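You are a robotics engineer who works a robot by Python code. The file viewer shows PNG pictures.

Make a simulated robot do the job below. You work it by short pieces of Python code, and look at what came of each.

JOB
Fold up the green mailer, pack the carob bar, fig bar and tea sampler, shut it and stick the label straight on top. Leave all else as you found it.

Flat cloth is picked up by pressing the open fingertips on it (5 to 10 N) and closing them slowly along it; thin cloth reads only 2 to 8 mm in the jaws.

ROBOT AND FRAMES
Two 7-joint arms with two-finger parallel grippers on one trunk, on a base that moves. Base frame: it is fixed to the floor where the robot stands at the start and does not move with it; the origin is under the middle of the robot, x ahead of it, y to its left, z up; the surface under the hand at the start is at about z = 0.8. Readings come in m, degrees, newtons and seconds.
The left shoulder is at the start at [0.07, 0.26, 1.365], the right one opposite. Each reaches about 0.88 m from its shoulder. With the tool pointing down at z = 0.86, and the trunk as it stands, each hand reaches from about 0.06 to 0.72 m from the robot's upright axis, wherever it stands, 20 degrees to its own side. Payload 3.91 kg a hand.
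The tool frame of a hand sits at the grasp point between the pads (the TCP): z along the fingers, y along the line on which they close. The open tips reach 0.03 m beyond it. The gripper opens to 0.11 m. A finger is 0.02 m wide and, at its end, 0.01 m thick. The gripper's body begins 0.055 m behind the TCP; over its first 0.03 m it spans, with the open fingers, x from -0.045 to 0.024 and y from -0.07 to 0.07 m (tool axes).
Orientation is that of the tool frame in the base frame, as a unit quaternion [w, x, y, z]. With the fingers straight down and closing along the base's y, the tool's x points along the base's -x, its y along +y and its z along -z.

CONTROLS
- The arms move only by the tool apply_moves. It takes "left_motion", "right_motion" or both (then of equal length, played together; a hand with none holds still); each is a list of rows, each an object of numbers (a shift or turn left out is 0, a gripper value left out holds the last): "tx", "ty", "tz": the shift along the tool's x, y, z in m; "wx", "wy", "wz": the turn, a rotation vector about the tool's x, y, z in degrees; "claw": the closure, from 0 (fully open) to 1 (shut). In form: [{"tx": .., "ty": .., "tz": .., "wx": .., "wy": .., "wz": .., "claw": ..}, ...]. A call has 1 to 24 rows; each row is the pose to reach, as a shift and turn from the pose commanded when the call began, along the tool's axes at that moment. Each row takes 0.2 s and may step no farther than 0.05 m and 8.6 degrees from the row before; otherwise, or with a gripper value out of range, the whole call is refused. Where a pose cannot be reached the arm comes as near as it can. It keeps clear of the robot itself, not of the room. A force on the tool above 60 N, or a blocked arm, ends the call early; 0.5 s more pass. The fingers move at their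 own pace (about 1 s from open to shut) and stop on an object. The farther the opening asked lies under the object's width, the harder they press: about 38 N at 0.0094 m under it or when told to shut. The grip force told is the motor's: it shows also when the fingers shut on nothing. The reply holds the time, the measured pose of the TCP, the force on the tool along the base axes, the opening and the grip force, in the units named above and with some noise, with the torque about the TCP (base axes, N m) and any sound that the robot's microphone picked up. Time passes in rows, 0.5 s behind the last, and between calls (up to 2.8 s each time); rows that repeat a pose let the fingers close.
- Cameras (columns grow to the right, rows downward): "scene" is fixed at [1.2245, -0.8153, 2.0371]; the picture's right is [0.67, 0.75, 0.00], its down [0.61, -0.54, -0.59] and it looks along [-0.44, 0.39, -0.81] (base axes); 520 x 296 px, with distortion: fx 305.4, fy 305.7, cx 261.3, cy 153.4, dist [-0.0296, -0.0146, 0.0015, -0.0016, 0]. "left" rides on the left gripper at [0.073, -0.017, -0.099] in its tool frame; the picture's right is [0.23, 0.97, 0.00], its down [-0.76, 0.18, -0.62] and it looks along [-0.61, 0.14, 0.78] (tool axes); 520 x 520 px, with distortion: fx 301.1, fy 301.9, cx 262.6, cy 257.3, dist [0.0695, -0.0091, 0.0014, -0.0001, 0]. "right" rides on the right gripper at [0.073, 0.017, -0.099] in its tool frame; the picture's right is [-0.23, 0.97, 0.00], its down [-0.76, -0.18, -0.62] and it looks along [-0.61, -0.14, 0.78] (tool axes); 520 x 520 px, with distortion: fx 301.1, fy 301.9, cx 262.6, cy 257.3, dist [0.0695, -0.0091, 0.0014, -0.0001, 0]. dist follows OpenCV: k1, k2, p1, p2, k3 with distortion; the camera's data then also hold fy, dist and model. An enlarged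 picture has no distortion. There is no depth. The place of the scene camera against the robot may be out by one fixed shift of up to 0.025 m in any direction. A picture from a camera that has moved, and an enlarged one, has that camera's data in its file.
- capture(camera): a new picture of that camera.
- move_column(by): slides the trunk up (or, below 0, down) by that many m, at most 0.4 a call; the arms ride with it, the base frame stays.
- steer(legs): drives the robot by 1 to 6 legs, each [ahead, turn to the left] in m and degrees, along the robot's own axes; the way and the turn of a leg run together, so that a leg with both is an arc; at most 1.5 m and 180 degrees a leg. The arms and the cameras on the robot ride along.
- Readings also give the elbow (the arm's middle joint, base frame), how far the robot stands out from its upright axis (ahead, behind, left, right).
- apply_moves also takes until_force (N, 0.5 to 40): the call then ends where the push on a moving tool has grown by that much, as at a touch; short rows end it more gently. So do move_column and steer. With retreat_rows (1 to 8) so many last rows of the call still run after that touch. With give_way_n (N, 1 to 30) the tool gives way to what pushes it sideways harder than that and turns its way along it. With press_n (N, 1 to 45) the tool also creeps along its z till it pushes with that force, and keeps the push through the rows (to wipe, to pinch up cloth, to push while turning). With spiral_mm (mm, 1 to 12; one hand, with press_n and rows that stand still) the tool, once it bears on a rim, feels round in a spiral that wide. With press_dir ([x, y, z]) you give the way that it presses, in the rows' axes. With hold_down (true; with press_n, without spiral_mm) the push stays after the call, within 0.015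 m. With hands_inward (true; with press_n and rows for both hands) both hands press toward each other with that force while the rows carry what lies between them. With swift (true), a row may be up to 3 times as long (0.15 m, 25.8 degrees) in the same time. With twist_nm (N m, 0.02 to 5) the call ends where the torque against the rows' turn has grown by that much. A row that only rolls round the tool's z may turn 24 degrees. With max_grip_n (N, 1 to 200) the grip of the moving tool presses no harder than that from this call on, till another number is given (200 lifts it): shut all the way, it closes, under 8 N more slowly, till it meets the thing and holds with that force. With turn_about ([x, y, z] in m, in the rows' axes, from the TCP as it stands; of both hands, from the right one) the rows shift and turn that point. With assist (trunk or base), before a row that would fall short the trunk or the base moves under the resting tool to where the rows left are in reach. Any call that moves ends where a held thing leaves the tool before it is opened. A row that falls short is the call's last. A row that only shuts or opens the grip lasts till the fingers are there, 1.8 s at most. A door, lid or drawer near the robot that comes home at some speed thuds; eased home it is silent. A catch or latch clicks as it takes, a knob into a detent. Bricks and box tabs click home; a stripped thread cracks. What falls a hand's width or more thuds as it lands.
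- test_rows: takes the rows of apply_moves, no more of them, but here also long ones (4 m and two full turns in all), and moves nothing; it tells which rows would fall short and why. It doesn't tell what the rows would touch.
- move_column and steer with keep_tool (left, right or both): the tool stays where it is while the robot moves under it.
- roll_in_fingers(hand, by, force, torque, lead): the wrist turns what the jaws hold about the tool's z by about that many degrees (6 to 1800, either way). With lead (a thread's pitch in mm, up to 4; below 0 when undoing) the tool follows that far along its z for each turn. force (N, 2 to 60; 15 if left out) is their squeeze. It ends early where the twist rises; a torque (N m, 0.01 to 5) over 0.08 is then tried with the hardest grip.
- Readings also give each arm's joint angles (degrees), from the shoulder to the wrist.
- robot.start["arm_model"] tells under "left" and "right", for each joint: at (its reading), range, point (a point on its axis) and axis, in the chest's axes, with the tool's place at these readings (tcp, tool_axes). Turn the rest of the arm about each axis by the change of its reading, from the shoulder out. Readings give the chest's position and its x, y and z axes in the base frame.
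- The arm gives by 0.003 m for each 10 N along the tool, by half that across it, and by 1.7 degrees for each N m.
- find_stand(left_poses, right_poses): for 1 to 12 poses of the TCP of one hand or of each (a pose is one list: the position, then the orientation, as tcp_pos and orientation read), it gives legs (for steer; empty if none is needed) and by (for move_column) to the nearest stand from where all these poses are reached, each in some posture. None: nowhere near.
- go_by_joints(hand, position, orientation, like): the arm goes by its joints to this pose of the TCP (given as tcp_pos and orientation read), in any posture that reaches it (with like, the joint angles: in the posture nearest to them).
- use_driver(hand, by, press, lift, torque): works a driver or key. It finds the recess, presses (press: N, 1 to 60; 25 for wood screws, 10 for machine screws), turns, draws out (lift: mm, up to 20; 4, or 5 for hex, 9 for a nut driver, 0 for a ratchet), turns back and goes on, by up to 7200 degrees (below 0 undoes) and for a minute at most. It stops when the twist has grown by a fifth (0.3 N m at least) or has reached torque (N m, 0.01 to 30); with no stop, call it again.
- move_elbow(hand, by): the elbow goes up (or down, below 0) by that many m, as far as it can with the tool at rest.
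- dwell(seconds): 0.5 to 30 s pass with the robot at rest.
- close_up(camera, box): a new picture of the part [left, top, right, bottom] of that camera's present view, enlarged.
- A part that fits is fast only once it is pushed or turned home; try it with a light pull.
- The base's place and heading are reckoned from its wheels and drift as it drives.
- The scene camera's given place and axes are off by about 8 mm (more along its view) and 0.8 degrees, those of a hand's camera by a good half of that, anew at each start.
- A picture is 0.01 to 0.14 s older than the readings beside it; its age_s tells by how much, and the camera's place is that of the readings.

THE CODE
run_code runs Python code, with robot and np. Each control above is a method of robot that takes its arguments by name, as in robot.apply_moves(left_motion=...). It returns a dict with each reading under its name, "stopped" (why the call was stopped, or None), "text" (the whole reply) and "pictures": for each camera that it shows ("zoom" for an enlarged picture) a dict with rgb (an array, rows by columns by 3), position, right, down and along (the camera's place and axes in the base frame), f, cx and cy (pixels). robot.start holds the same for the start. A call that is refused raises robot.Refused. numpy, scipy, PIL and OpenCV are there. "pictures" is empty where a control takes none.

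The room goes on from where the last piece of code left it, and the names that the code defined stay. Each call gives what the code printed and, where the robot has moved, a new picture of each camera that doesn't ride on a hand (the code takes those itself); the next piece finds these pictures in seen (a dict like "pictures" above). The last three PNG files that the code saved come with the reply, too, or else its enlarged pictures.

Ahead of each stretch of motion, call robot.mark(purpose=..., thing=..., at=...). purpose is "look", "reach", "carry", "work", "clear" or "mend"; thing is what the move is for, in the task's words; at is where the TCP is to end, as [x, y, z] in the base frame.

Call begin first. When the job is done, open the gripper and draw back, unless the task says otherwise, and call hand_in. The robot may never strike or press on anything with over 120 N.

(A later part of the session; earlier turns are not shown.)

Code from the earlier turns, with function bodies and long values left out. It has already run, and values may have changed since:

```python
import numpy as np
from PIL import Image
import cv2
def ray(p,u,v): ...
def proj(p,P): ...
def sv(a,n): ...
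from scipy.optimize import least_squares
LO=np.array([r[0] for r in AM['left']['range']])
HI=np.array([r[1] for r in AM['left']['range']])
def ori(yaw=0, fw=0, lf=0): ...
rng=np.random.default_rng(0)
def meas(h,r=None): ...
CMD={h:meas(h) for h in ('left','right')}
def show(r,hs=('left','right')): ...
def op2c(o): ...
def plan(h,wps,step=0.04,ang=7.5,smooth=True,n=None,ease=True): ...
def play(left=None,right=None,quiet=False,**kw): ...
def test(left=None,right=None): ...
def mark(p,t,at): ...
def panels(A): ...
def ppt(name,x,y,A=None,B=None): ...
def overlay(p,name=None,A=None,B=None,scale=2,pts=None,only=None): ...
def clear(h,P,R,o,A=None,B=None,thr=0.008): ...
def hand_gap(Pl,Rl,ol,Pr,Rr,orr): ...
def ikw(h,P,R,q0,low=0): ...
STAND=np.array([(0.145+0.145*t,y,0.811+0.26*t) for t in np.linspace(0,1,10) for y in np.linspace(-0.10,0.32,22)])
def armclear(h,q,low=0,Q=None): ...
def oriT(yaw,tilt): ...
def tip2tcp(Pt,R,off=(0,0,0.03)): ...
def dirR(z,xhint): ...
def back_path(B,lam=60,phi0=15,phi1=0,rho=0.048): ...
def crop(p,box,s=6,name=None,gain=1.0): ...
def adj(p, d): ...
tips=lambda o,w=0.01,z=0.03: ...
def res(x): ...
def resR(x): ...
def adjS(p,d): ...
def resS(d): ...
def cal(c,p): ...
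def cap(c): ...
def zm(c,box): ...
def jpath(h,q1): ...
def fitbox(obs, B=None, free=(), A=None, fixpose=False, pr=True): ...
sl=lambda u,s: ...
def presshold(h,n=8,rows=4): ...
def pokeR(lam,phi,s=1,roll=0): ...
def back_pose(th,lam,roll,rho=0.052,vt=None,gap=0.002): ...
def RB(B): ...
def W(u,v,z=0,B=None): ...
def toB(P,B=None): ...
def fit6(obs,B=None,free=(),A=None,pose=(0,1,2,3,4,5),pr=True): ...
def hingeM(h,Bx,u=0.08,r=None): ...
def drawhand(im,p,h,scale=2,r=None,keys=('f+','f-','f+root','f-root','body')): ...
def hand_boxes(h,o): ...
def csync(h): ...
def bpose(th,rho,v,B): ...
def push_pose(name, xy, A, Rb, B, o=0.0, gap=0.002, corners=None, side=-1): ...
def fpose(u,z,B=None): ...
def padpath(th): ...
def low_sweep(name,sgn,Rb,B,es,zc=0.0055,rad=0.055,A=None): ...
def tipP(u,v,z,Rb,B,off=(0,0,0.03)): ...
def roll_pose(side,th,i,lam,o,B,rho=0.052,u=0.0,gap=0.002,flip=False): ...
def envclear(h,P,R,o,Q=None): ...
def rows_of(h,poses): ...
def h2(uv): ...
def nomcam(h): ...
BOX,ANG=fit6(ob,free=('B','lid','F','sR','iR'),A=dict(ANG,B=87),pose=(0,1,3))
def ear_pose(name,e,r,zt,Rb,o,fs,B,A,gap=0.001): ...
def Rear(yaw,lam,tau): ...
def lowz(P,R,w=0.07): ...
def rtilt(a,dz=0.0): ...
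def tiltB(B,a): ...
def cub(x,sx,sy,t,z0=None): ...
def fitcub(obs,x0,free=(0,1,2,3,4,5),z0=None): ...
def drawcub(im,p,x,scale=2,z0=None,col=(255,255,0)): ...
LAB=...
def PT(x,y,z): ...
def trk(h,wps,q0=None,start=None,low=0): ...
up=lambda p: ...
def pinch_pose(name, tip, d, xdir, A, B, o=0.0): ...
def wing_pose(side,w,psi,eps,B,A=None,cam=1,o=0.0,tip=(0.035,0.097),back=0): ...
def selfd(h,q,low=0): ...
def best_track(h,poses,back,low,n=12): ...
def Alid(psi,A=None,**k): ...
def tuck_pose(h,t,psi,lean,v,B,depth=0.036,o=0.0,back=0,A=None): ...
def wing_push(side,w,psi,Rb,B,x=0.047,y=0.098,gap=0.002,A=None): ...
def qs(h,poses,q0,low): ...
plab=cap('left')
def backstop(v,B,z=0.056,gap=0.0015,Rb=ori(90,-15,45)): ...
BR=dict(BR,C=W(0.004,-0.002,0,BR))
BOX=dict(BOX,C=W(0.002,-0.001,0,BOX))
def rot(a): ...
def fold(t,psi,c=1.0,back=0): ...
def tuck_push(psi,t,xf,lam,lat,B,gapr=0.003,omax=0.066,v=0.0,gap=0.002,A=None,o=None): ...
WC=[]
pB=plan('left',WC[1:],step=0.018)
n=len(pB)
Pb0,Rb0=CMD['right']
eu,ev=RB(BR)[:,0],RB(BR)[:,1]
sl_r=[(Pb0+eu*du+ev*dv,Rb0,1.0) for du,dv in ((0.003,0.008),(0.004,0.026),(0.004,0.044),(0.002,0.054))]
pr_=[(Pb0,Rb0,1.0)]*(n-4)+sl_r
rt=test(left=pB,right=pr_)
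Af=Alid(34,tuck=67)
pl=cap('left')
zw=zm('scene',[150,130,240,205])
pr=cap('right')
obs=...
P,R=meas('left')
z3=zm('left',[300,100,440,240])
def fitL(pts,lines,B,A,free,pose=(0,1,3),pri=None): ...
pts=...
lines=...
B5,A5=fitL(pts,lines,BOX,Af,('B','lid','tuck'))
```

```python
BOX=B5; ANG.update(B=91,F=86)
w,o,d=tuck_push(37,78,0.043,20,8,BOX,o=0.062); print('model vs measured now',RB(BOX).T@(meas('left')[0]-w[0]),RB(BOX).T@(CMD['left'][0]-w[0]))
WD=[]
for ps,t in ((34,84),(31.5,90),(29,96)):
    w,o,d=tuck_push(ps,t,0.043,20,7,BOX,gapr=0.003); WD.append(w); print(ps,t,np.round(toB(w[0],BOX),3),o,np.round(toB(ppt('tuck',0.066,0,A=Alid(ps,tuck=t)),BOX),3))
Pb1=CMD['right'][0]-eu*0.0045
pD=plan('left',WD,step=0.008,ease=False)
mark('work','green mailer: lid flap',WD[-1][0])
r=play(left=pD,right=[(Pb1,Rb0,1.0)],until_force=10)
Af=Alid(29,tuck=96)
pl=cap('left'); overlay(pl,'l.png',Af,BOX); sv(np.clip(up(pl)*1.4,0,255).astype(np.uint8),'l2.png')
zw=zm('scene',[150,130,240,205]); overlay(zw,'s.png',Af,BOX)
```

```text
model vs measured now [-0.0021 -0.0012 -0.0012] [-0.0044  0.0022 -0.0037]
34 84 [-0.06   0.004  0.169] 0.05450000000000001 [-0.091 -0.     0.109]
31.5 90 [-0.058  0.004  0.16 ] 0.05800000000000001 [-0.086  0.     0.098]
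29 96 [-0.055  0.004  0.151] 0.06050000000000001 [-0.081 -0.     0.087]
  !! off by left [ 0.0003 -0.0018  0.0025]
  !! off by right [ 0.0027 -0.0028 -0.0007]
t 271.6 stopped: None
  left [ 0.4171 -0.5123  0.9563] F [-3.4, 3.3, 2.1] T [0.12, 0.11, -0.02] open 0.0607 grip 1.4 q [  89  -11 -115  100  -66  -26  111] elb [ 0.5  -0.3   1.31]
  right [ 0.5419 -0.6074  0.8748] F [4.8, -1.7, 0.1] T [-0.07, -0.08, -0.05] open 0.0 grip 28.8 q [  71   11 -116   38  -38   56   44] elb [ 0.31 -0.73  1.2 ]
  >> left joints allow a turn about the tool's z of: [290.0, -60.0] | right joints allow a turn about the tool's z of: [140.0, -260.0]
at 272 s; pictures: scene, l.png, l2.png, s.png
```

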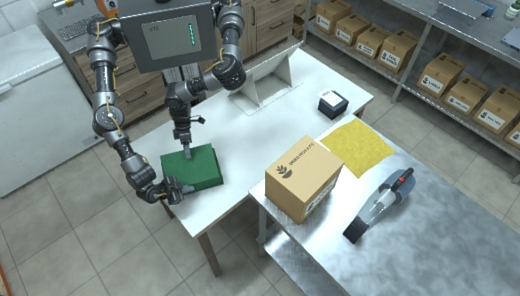

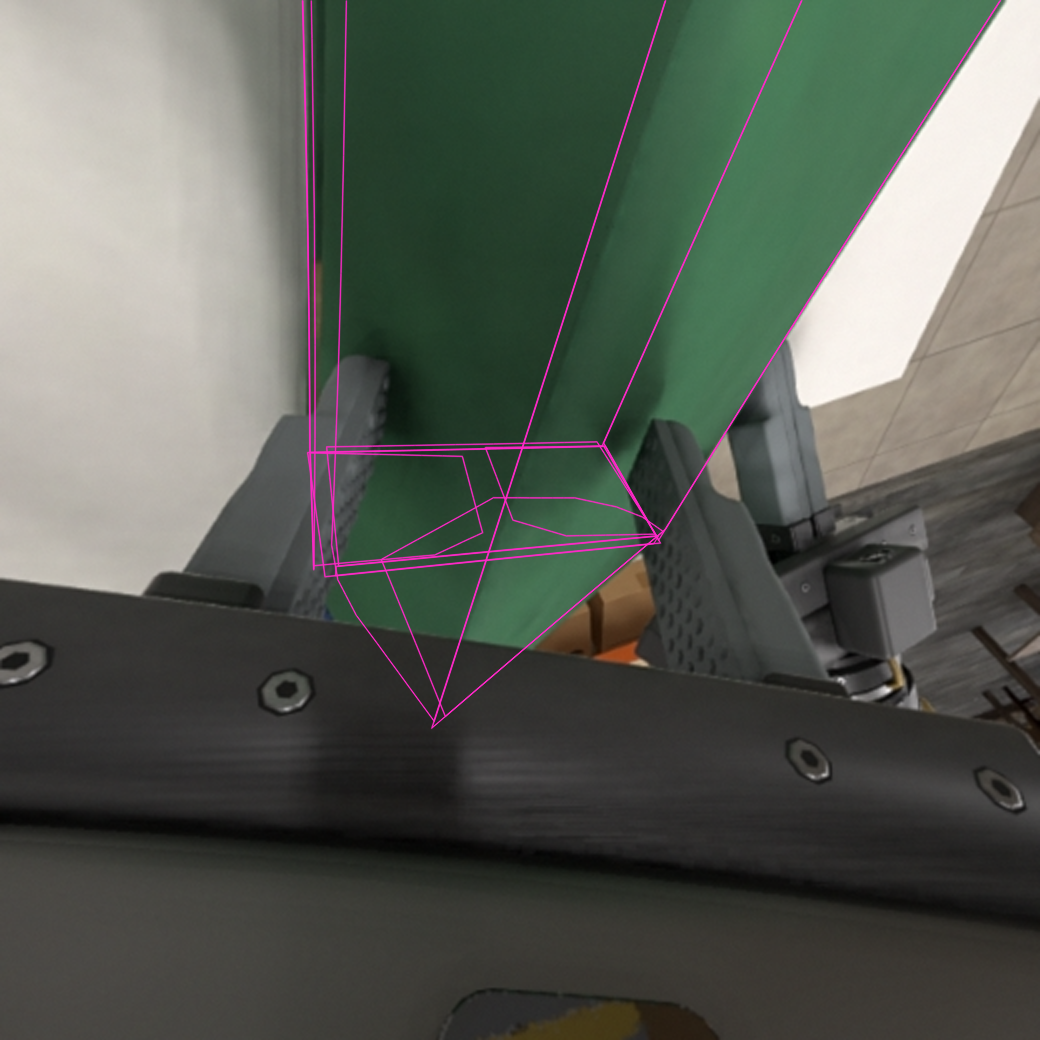

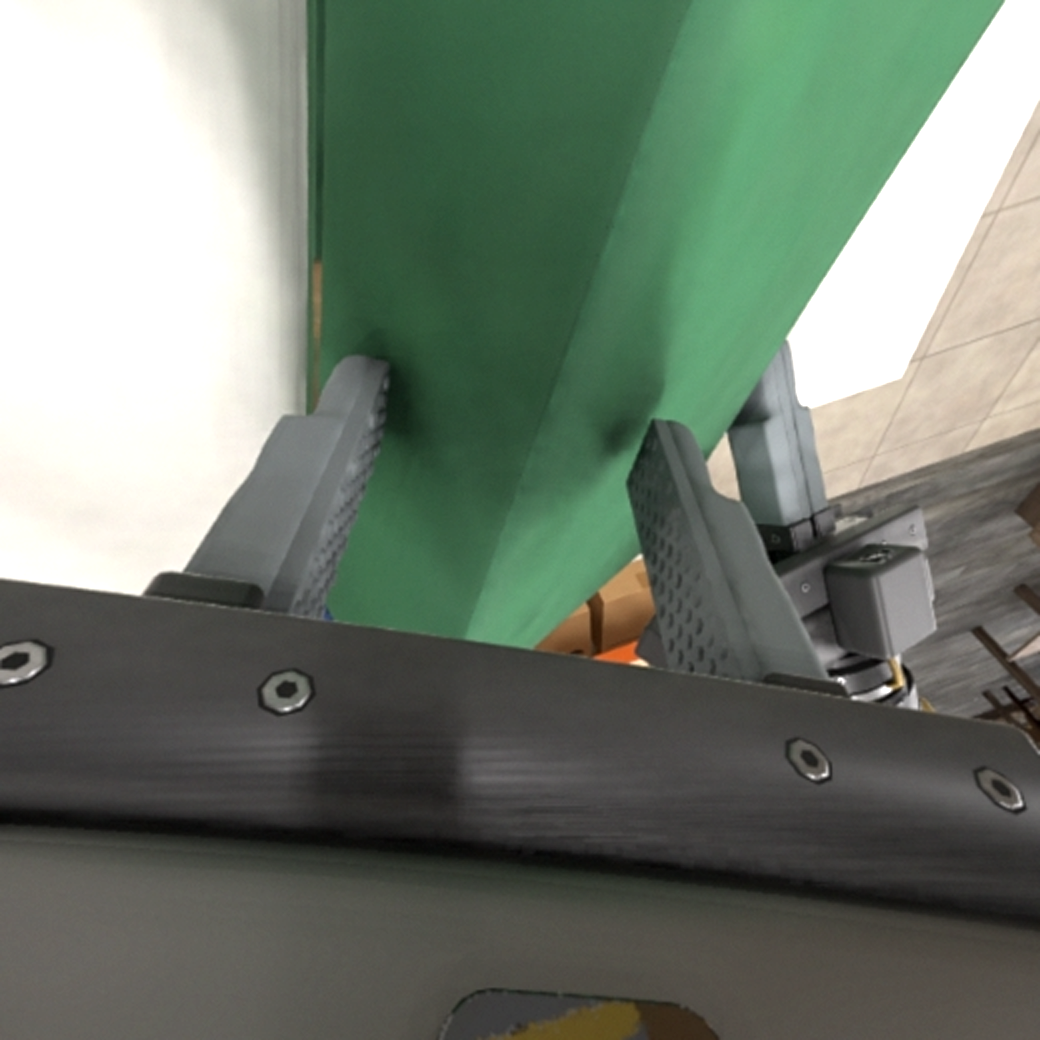

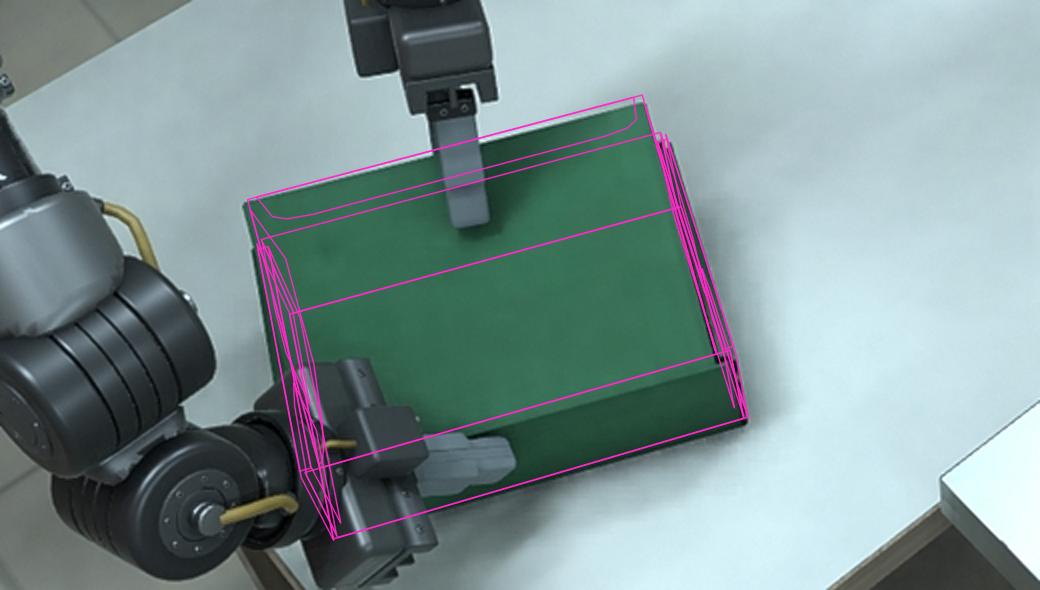

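```python
z4=zm('left',[120,60,220,180]); sv(np.clip(up(z4)*2.2,0,255).astype(np.uint8),'z.png')
lines=[(pl,'tuck',(0.066,-0.08,-0.002),(0.066,0.08,-0.002),[(325,0),(323,260)]),(pl,'tuck',(0,-0.08,-0.002),(0,0.08,-0.002),[(688,0),(466,638)]),(pl,'lid',(0,-0.08,-0.002),(0,0.08,-0.002),[(1004,0),(788,340)]),
       (pl,'F',(0.072,-0.08,-0.001),(0.072,0.08,-0.001),[(319,270),(318,330)]),(pl,'F',(0,-0.08,-0.002),(0,0.08,-0.002),[(307,0),(308,400)])]
B6,A6=fitL([],lines,BOX,Af,('B','lid','tuck','F'))
P,R=meas('left'); print('cam',toB(pl['position'],B6),'front tip',toB(P+R@[0,-0.0305,0.03],B6),'rear tip',toB(P+R@[0,0.0305,0.03],B6))
print('tuck tip',toB(ppt('tuck',0.066,0,A=A6,B=B6),B6),'crease',toB(ppt('tuck',0,0,A=A6,B=B6),B6),'wall top',toB(ppt('F',0.072,0,A=A6,B=B6),B6),'hinge',toB(ppt('lid',0,0,A=A6,B=B6),B6))
```

```text
box [ 0.4685 -0.5359  0.8028] th -22.3 {'B': 94.2, 'lid': 55.0, 'tuck': 94.0, 'F': 85.5} psi 30.8 res [ 0.1 -0.1 -0.   0.  -1.5  1.5 -0.2  0.2 -0.6  0.7]
cam [-0.1042  0.0827  0.2282] front tip [-0.0751 -0.0019  0.1152] rear tip [-0.0177 -0.0003  0.1358]
tuck tip [-0.0865 -0.      0.0932] crease [-0.0568  0.      0.1522] wall top [-0.0856  0.      0.0718] hinge [ 0.0746 -0.      0.0738]
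at 272 s; pictures: z.png
```

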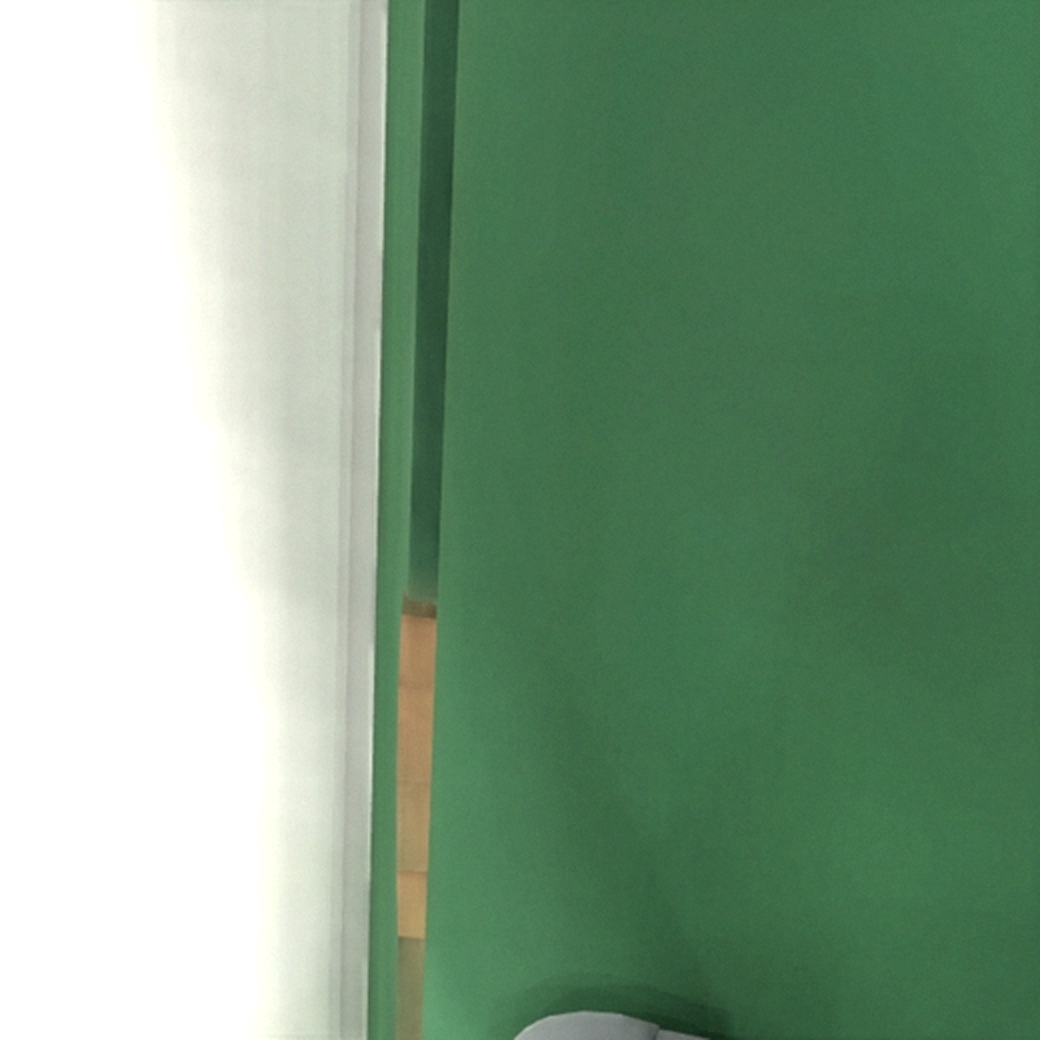

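```python
ANG.update(B=A6['B'],F=A6['F']); BOX=B6
def tp2(ps,t,xf=0.042,gapr=0.002): 
    w,o,d=tuck_push(ps,t,xf,20,7,BOX,gapr=gapr); return w,o
w_,o_=tp2(30.8,94); print(o_,RB(BOX).T@(meas('left')[0]-w_[0]))
Rc_=CMD['left'][1]
ft=lambda P,R,o:P+R@np.array([0,-o/2,0.03])
OFF=ft(*CMD['left'],0.0605)-ft(w_[0],w_[1],o_); print('off',RB(BOX).T@OFF)
WE2=[]
for ps,t in ((29.5,99.5),(26.5,100.5),(23.5,100.5)):
    w,o=tp2(ps,t); WE2.append((w[0]+OFF,w[1],w[2])); print(ps,t,np.round(toB(w[0],BOX),3),round(o,4),np.round(toB(ppt('tuck',0.066,0,A=Alid(ps,tuck=t)),BOX),4))
mark('work','green mailer: lid flap',WE2[-1][0])
r=play(left=plan('left',WE2,step=0.006,ease=False),until_force=5); show(r,['right'])
Af=Alid(23.5,tuck=100.5)
pl=cap('left'); overlay(pl,'l.png',Af,BOX)
z4=zm('left',[120,60,220,180]); sv(np.clip(up(z4)*2.2,0,255).astype(np.uint8),'z.png')
```

```text
0.05650000000000001 [ 0.0037 -0.002  -0.0032]
off [ 0.0009 -0.0006 -0.0064]
29.5 99.5 [-0.057  0.004  0.151] 0.0575 [-0.0811  0.      0.0871]
26.5 100.5 [-0.057  0.004  0.144] 0.061 [-0.0805  0.      0.0786]
23.5 100.5 [-0.057  0.004  0.136] 0.0645 [-0.0805  0.      0.0705]
  !! off by left [-0.0007 -0.0028  0.0012]
t 272.8 stopped: None
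  left [ 0.4174 -0.514   0.9337] F [-3.6, 2.3, 3.0] T [0.14, 0.17, 0.04] open 0.0647 grip 1.1 q [  86  -12 -117   97  -64  -27  108] elb [ 0.5  -0.3   1.29]
  >> left joints allow a turn about the tool's z of: [290.0, -70.0]
t 272.8 stopped: None
  right [ 0.5419 -0.6075  0.8748] F [4.0, -1.7, 0.6] T [-0.05, -0.08, -0.04] open 0.0 grip 29.5 q [  71   11 -116   38  -38   56   44] elb [ 0.31 -0.73  1.2 ]
  >> left joints allow a turn about the tool's z of: [290.0, -70.0]
at 273 s; pictures: scene, l.png, z.png
```

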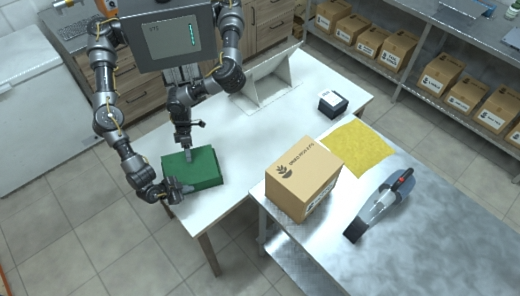

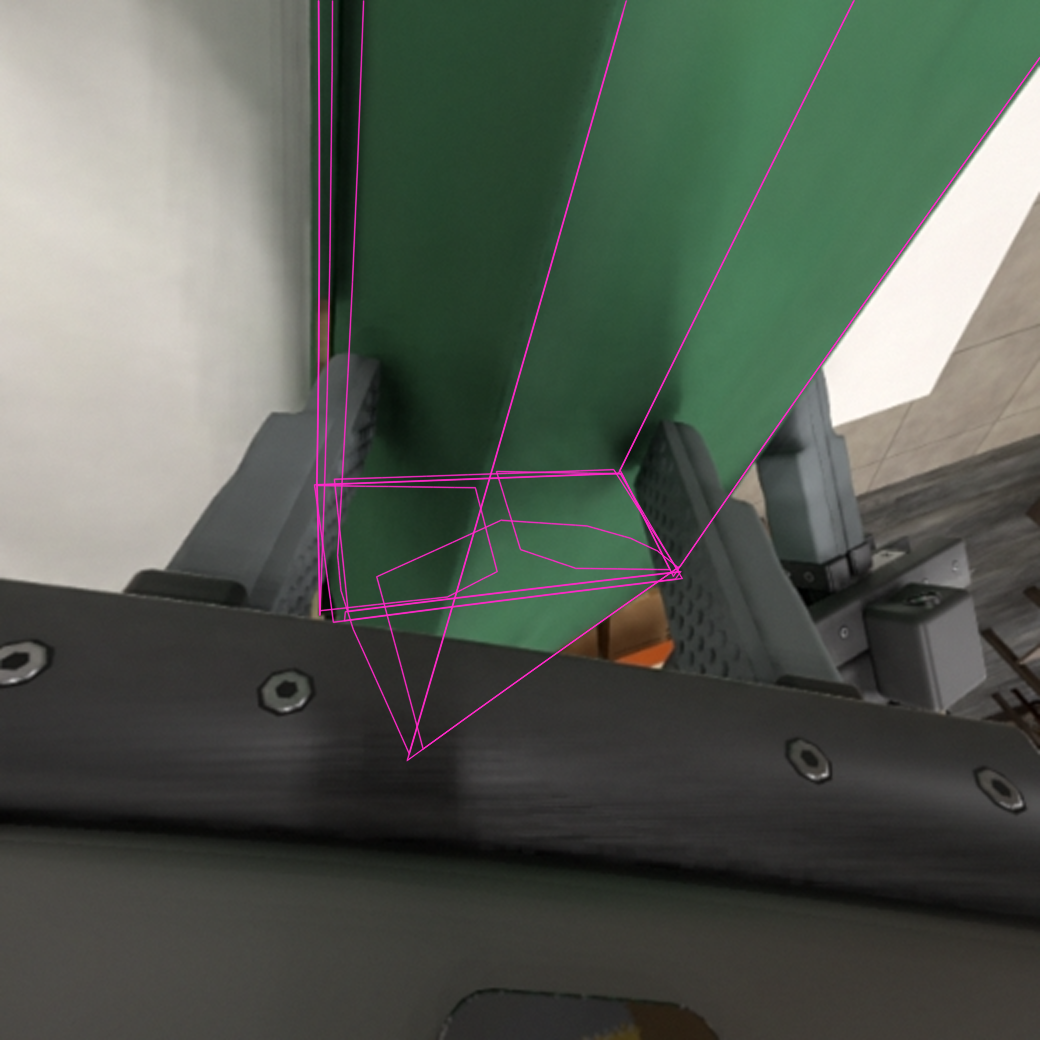

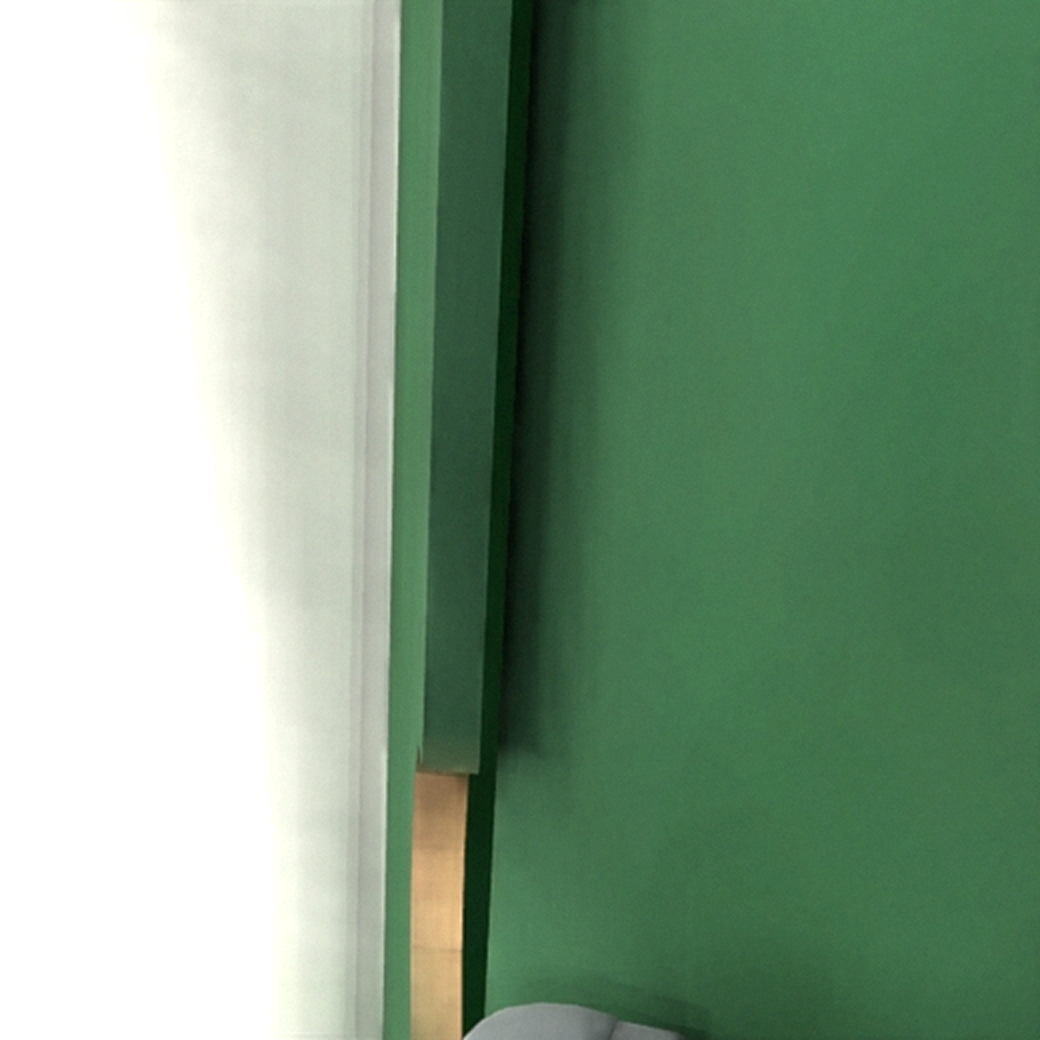

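```python
w,o=tp2(20,100.5); wa_=(w[0]+OFF,w[1],w[2])
rt_=lambda P,R,o:P+R@np.array([0,o/2,0.03])
r0=toB(rt_(wa_[0],wa_[1],o),BOX); Hb=toB(ppt('lid',0,0),BOX); print('rear tip',r0,'hinge',Hb,o)
def rear_pose(dpsi,lam,lat,o):
    a=np.radians(dpsi); d=r0-Hb; d=np.array([d[0]*np.cos(a)-d[2]*np.sin(a),d[1],d[0]*np.sin(a)+d[2]*np.cos(a)])
    R=RB(BOX)@ori(-90,lam,-lat); return W(*(Hb+d),B=BOX)-R@np.array([0,o/2,0.03]),R,op2c(o)
WE3=[wa_,rear_pose(1.5,18,6,0.079),rear_pose(6,14,5,0.087),rear_pose(12,10,4,0.088),rear_pose(17,7,3,0.088)]
for x in WE3: oo=0.11*(1-x[2]); print(np.round(toB(rt_(x[0],x[1],oo),BOX),4),np.round(toB(ft(x[0],x[1],oo),BOX),4),hand_gap(x[0],x[1],oo,*CMD['right'],0))
p=plan('left',WE3,step=0.007,ang=3,ease=False); rt=test(left=p); assert 'every row' in rt['text']
mark('work','green mailer: lid',WE3[-1][0])
r=play(left=p,until_force=12); show(r,['right'])
print(toB(rt_(*meas('left'),0.088),BOX))
Af=Alid(3,tuck=90)
pl=cap('left'); overlay(pl,'l.png',Af,BOX)
zw=zm('scene',[150,130,240,205]); overlay(zw,'s.png',Af,BOX)
```

```text
rear tip [-0.0119  0.0009  0.1049] hinge [ 0.0746 -0.      0.0738] 0.06950000000000002
[-0.0119  0.0009  0.1049] [-0.0772 -0.0005  0.0812] 0.08459737097722762
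[-0.0126  0.0009  0.1026] [-0.0878 -0.0004  0.0782] 0.08427633432727283
[-0.0146  0.0009  0.0956] [-0.0991  0.      0.0746] 0.08462958094847722
[-0.0164  0.0009  0.0862] [-0.1031  0.0004  0.0709] 0.08581232821102965
[-0.0172  0.0009  0.0782] [-0.1045  0.0006  0.0675] 0.08458326216267384
TEST 6 rows: every row is in reach
  !! off by left [ 0.0023 -0.0031  0.003 ]
t 274.7 stopped: None
  left [ 0.4121 -0.5124  0.9084] F [-0.2, 1.5, 2.0] T [0.03, -0.16, 0.06] open 0.0872 grip 0.1 q [  83  -12 -115   86  -64  -13   99] elb [ 0.49 -0.31  1.27]
  >> left joints allow a turn about the tool's z of: [280.0, -80.0]
t 274.7 stopped: None
  right [ 0.5413 -0.6065  0.8756] F [-0.6, 0.5, 0.5] T [-0.03, -0.02, -0.01] open 0.0 grip 29.4 q [  71   11 -116   38  -38   56   44] elb [ 0.31 -0.72  1.2 ]
  >> left joints allow a turn about the tool's z of: [280.0, -80.0]
[-0.0137 -0.0008  0.0814]
at 275 s; pictures: scene, l.png, s.png
```

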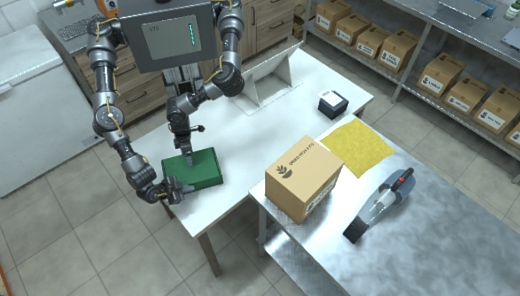

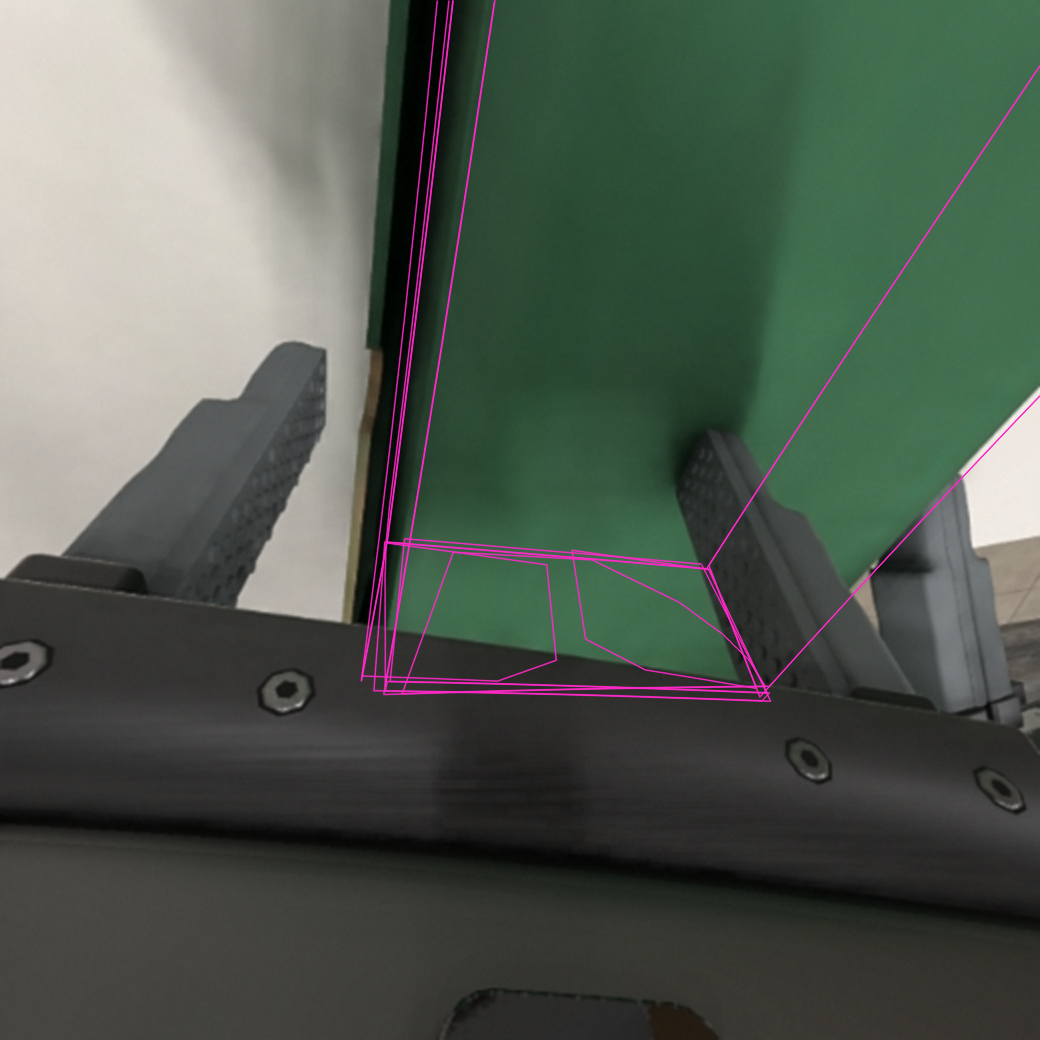

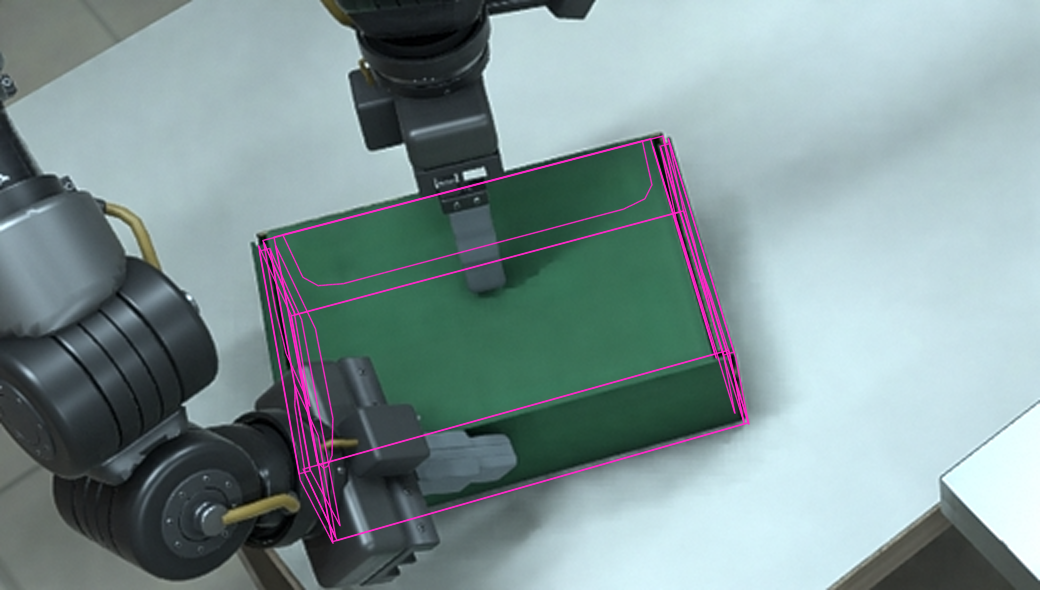

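```python
P,R=CMD['left']
mark('work','green mailer: lid',P-[0,0,0.009])
r=play(left=[(P-[0,0,d],R,None) for d in (0.003,0.005,0.007,0.009,0.011)],until_force=7); show(r,['right'])
print(toB(rt_(*meas('left'),0.088),BOX))
pl=cap('left'); sv(np.clip(up(pl)*1.4,0,255).astype(np.uint8),'l.png')
zw=zm('scene',[150,130,240,205]); sv(np.clip(up(zw)*1.3,0,255).astype(np.uint8),'s.png')
pr=cap('right'); sv(np.clip(up(pr)*1.8,0,255).astype(np.uint8),'r.png')
```

```text
!! off by left [ 0.0007 -0.0025  0.0038]
t 276.0 stopped: None
  left [ 0.4105 -0.5118  0.8982] F [0.8, -2.4, 4.6] T [-0.07, -0.25, -0.05] open 0.0873 grip 0.7 q [  82  -12 -116   85  -63  -14   98] elb [ 0.49 -0.3   1.27]
  >> left joints allow a turn about the tool's z of: [280.0, -80.0]
t 276.0 stopped: None
  right [ 0.5415 -0.6066  0.8753] F [0.7, -0.2, 0.1] T [-0.02, -0.01, -0.06] open 0.0 grip 29.7 q [  71   11 -116   37  -38   56   44] elb [ 0.31 -0.72  1.2 ]
  >> left joints allow a turn about the tool's z of: [280.0, -80.0]
[-0.0153 -0.001   0.0714]
at 276 s; pictures: scene, l.png, s.png, r.png
```

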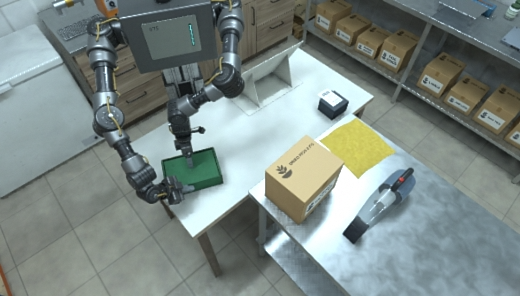

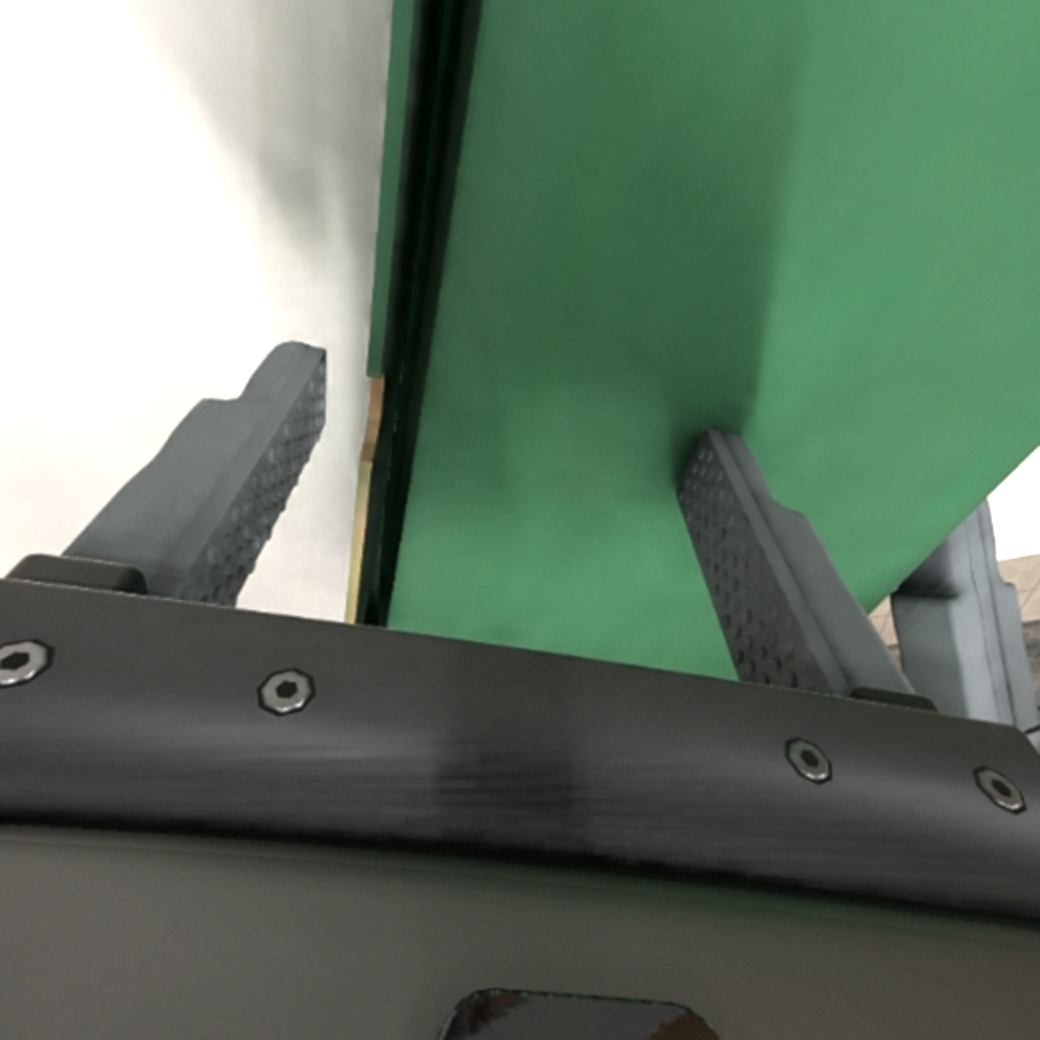

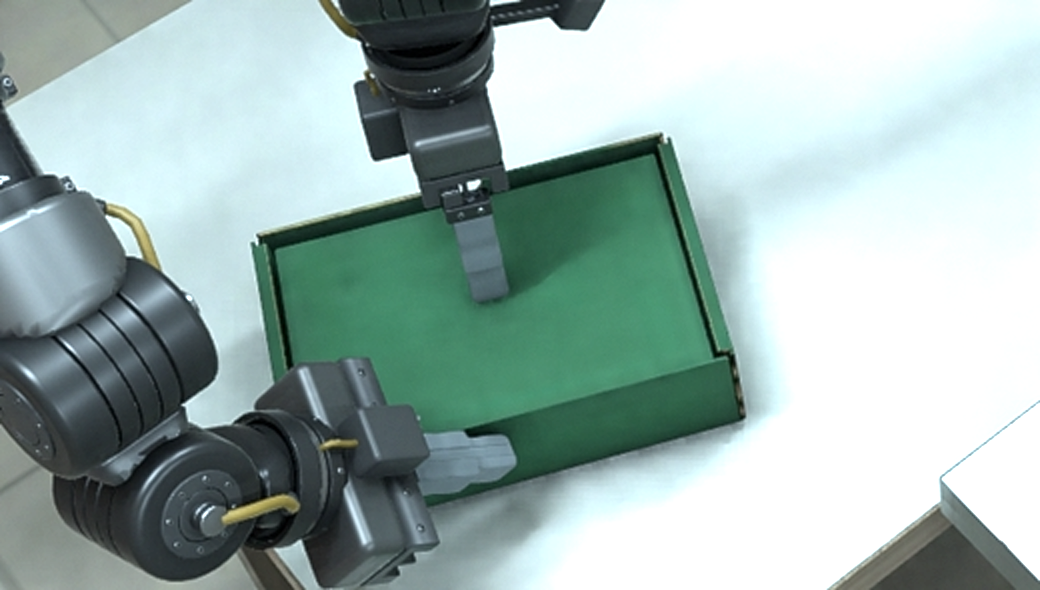

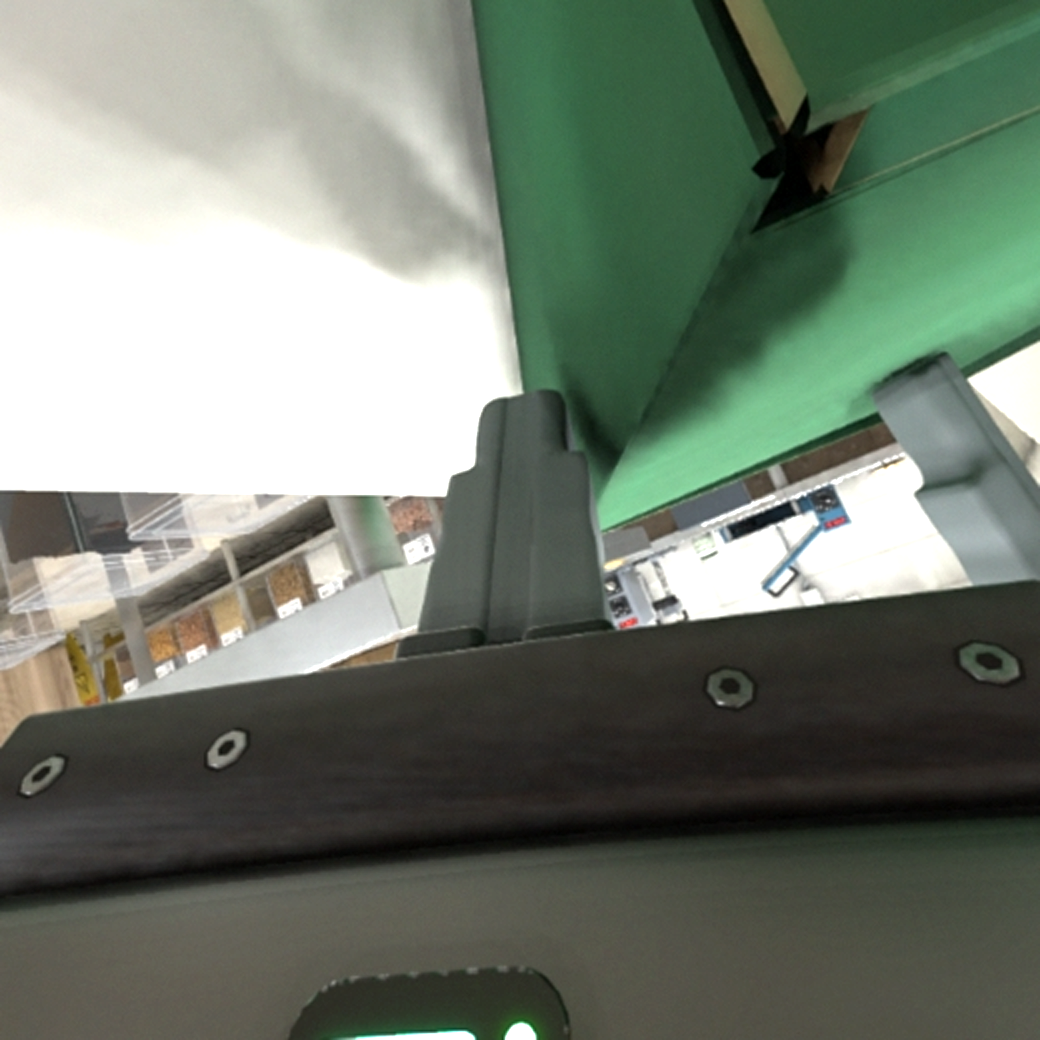

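```python
LABl=fitcub([(plab,(-1,-1,1),(652,275)),(plab,(-1,1,1),(884,164)),(plab,(1,1,1),(908,441))],LAB,free=(0,1,2,5))
print(STAND.min(0),STAND.max(0))
def flatR(az,tilt,cam):
    # hand pointing along azimuth az, tilted down, fingers closing up/down; camera to its left (+1) or right (-1)
    a,t=np.radians([az,tilt]); z=np.array([np.cos(a)*np.cos(t),np.sin(a)*np.cos(t),-np.sin(t)]); x=cam*np.array([-np.sin(a),np.cos(a),0]); return np.c_[x,np.cross(z,x),z]
def fam(h,P,R,low=0,n=24,show_n=3):
    out=[]
    for k in range(n):
        q,e,el=ikw(h,P,R,rng.uniform(LO,HI),low)
        if e<1e-3: out.append((armclear(h,q,low),np.minimum(q-LO,HI-q).min(),q,el))
    out.sort(key=lambda x:-min(x[0],0.04)-0.0005*min(x[1],15)-0.02*x[3][2]); 
    return ['%.3f m%d %s e%s'%(c,m,np.round(q).astype(int).tolist(),np.round(el,2).tolist()) for c,m,q,el in out[:show_n]]
import warnings; warnings.filterwarnings('ignore')
for az,tilt,y in ((90,10,0.265),(60,10,0.26),(40,10,0.26),(-45,10,0.30),(-90,10,0.295)):
    R=flatR(az,tilt,1); P=PT(0.53,y,0.8735)-R[:,2]*0.03
    for low in (0,0.15): print('pick',az,low,envclear('left',P,R,0.02,STAND),fam('left',P,R,low,16,1))
for h,az in (('left',30),('left',0),('left',-45),('left',-90),('right',45),('right',90)):
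    R=RB(BOX)@flatR(az,15,1 if h=='left' else -1); P=W(-0.045,-0.015-0.02*np.sign(az),0.09,BOX)-R[:,2]*0.03
    for low in (0,0.15): print('place',h,az,low,fam(h,P,R,low,16,1))
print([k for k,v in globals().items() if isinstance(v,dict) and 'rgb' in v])
```

```text
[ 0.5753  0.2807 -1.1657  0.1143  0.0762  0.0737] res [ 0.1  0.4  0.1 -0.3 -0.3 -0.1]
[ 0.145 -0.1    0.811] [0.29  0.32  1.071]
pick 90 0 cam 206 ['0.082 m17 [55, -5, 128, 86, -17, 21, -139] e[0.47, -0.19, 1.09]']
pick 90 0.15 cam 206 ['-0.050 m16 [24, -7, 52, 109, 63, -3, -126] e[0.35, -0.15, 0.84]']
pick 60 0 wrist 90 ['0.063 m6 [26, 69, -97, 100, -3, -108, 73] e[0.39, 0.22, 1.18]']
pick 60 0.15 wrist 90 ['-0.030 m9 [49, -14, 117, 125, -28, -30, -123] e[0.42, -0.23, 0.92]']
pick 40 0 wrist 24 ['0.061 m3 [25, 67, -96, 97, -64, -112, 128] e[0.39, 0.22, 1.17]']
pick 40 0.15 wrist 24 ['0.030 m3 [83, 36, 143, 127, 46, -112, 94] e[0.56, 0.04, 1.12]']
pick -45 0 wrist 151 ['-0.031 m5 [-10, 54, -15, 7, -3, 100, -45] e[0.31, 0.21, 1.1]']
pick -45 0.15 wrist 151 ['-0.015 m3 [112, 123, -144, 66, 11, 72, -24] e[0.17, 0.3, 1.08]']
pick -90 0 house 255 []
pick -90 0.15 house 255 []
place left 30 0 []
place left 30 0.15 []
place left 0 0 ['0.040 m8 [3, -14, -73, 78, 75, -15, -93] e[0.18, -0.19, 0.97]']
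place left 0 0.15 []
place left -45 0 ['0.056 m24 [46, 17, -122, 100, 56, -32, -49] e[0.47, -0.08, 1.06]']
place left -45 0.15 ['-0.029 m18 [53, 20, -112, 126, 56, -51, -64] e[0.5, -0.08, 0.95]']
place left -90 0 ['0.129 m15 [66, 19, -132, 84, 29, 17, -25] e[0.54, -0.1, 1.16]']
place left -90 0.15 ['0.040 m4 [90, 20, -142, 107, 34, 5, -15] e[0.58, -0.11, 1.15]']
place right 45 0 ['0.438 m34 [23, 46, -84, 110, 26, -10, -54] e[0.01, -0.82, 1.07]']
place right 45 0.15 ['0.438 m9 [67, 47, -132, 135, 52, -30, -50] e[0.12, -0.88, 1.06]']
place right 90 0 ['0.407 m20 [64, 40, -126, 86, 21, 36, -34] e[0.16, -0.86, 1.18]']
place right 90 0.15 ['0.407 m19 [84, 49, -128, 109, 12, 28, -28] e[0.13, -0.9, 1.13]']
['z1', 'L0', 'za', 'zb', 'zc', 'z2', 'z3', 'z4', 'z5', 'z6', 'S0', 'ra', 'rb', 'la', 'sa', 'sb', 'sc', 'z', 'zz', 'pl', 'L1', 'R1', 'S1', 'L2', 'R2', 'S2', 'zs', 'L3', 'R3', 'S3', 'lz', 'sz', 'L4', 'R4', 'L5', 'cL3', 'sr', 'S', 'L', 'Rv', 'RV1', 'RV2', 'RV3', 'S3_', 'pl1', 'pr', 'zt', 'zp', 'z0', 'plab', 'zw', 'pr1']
at 276 s; pictures: none, as the robot has not moved
```

```python
names=['L0','za','z5','z6','ra','rb','la','z','zz','L1','R1','lz']
tiles=[]
for n in names:
    im=cv2.resize(globals()[n]['rgb'],(346,346)).copy(); cv2.putText(im,n,(5,25),0,0.8,(255,0,0),2); tiles.append(im)
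sv(np.vstack([np.hstack(tiles[i:i+4]) for i in (0,4,8)]),'a.png')
import glob,os; print(sorted(glob.glob('*.png'),key=os.path.getmtime))
```

```text
['zc.png', 'card.png', 'zb.png', 'za.png', 'o1.png', 'o2.png', 'o3.png', 'z3.png', 'z2.png', 'z1.png', 'c.png', 'l0.png', 'b.png', 'r0.png', 'l2.png', 'z.png', 'l.png', 's.png', 'r.png', 'a.png']
at 276 s; pictures: a.png
```

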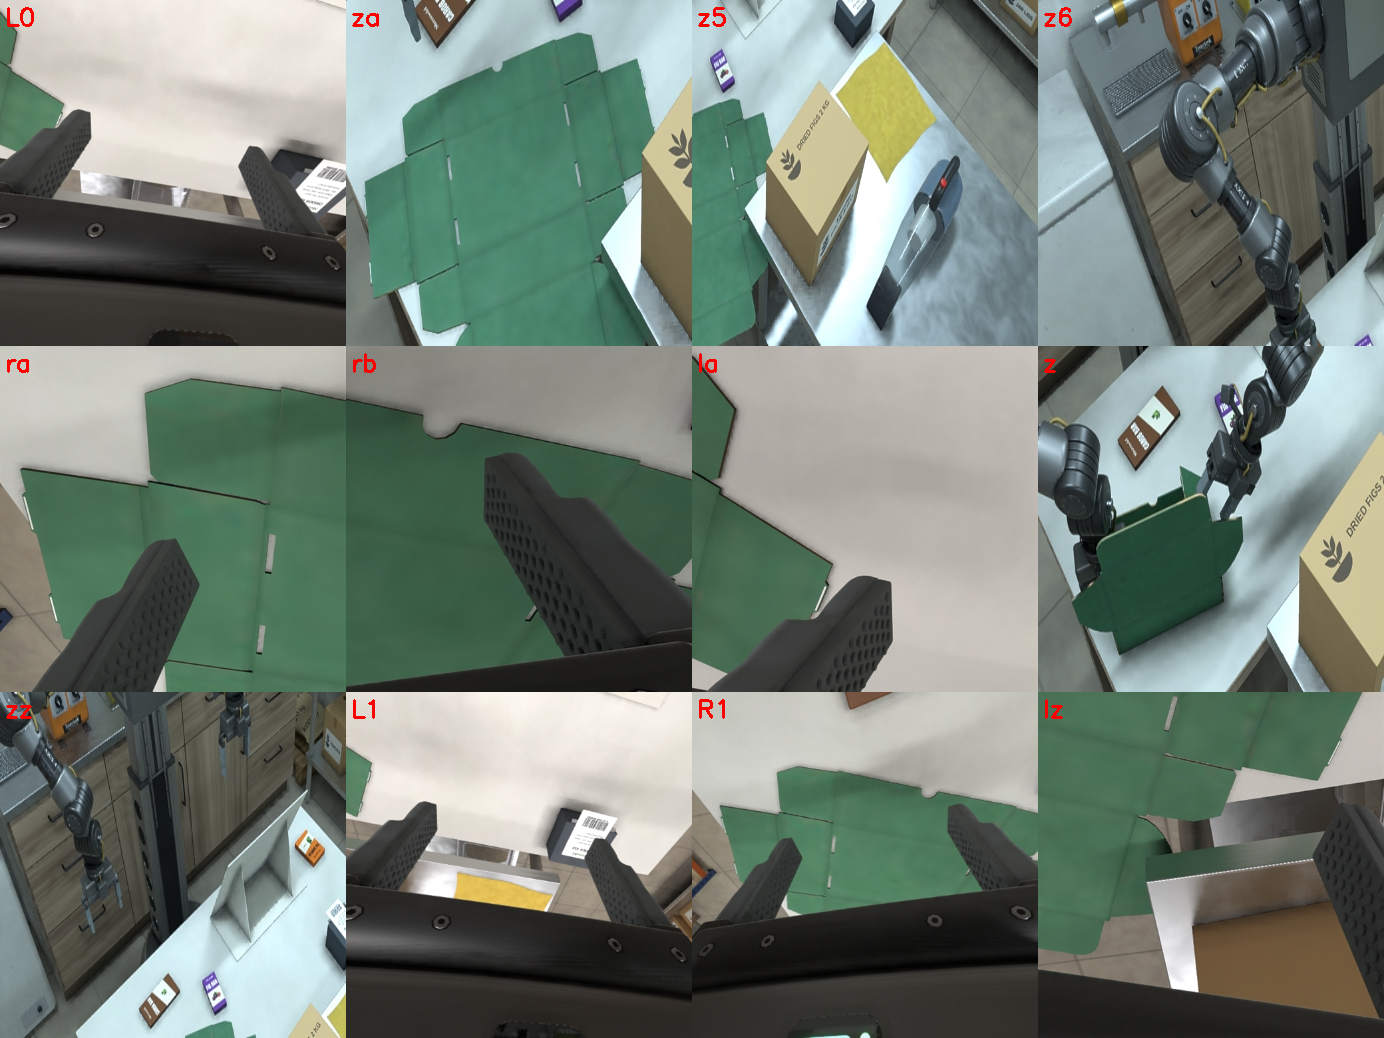

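```python
a=np.array(Image.open('card.png')); print(a.shape); sv(a,'a.png')
b=np.array(Image.open('zc.png')); sv(b,'b.png')
```

```text
(877, 1258, 3)
at 276 s; pictures: a.png, b.png
```

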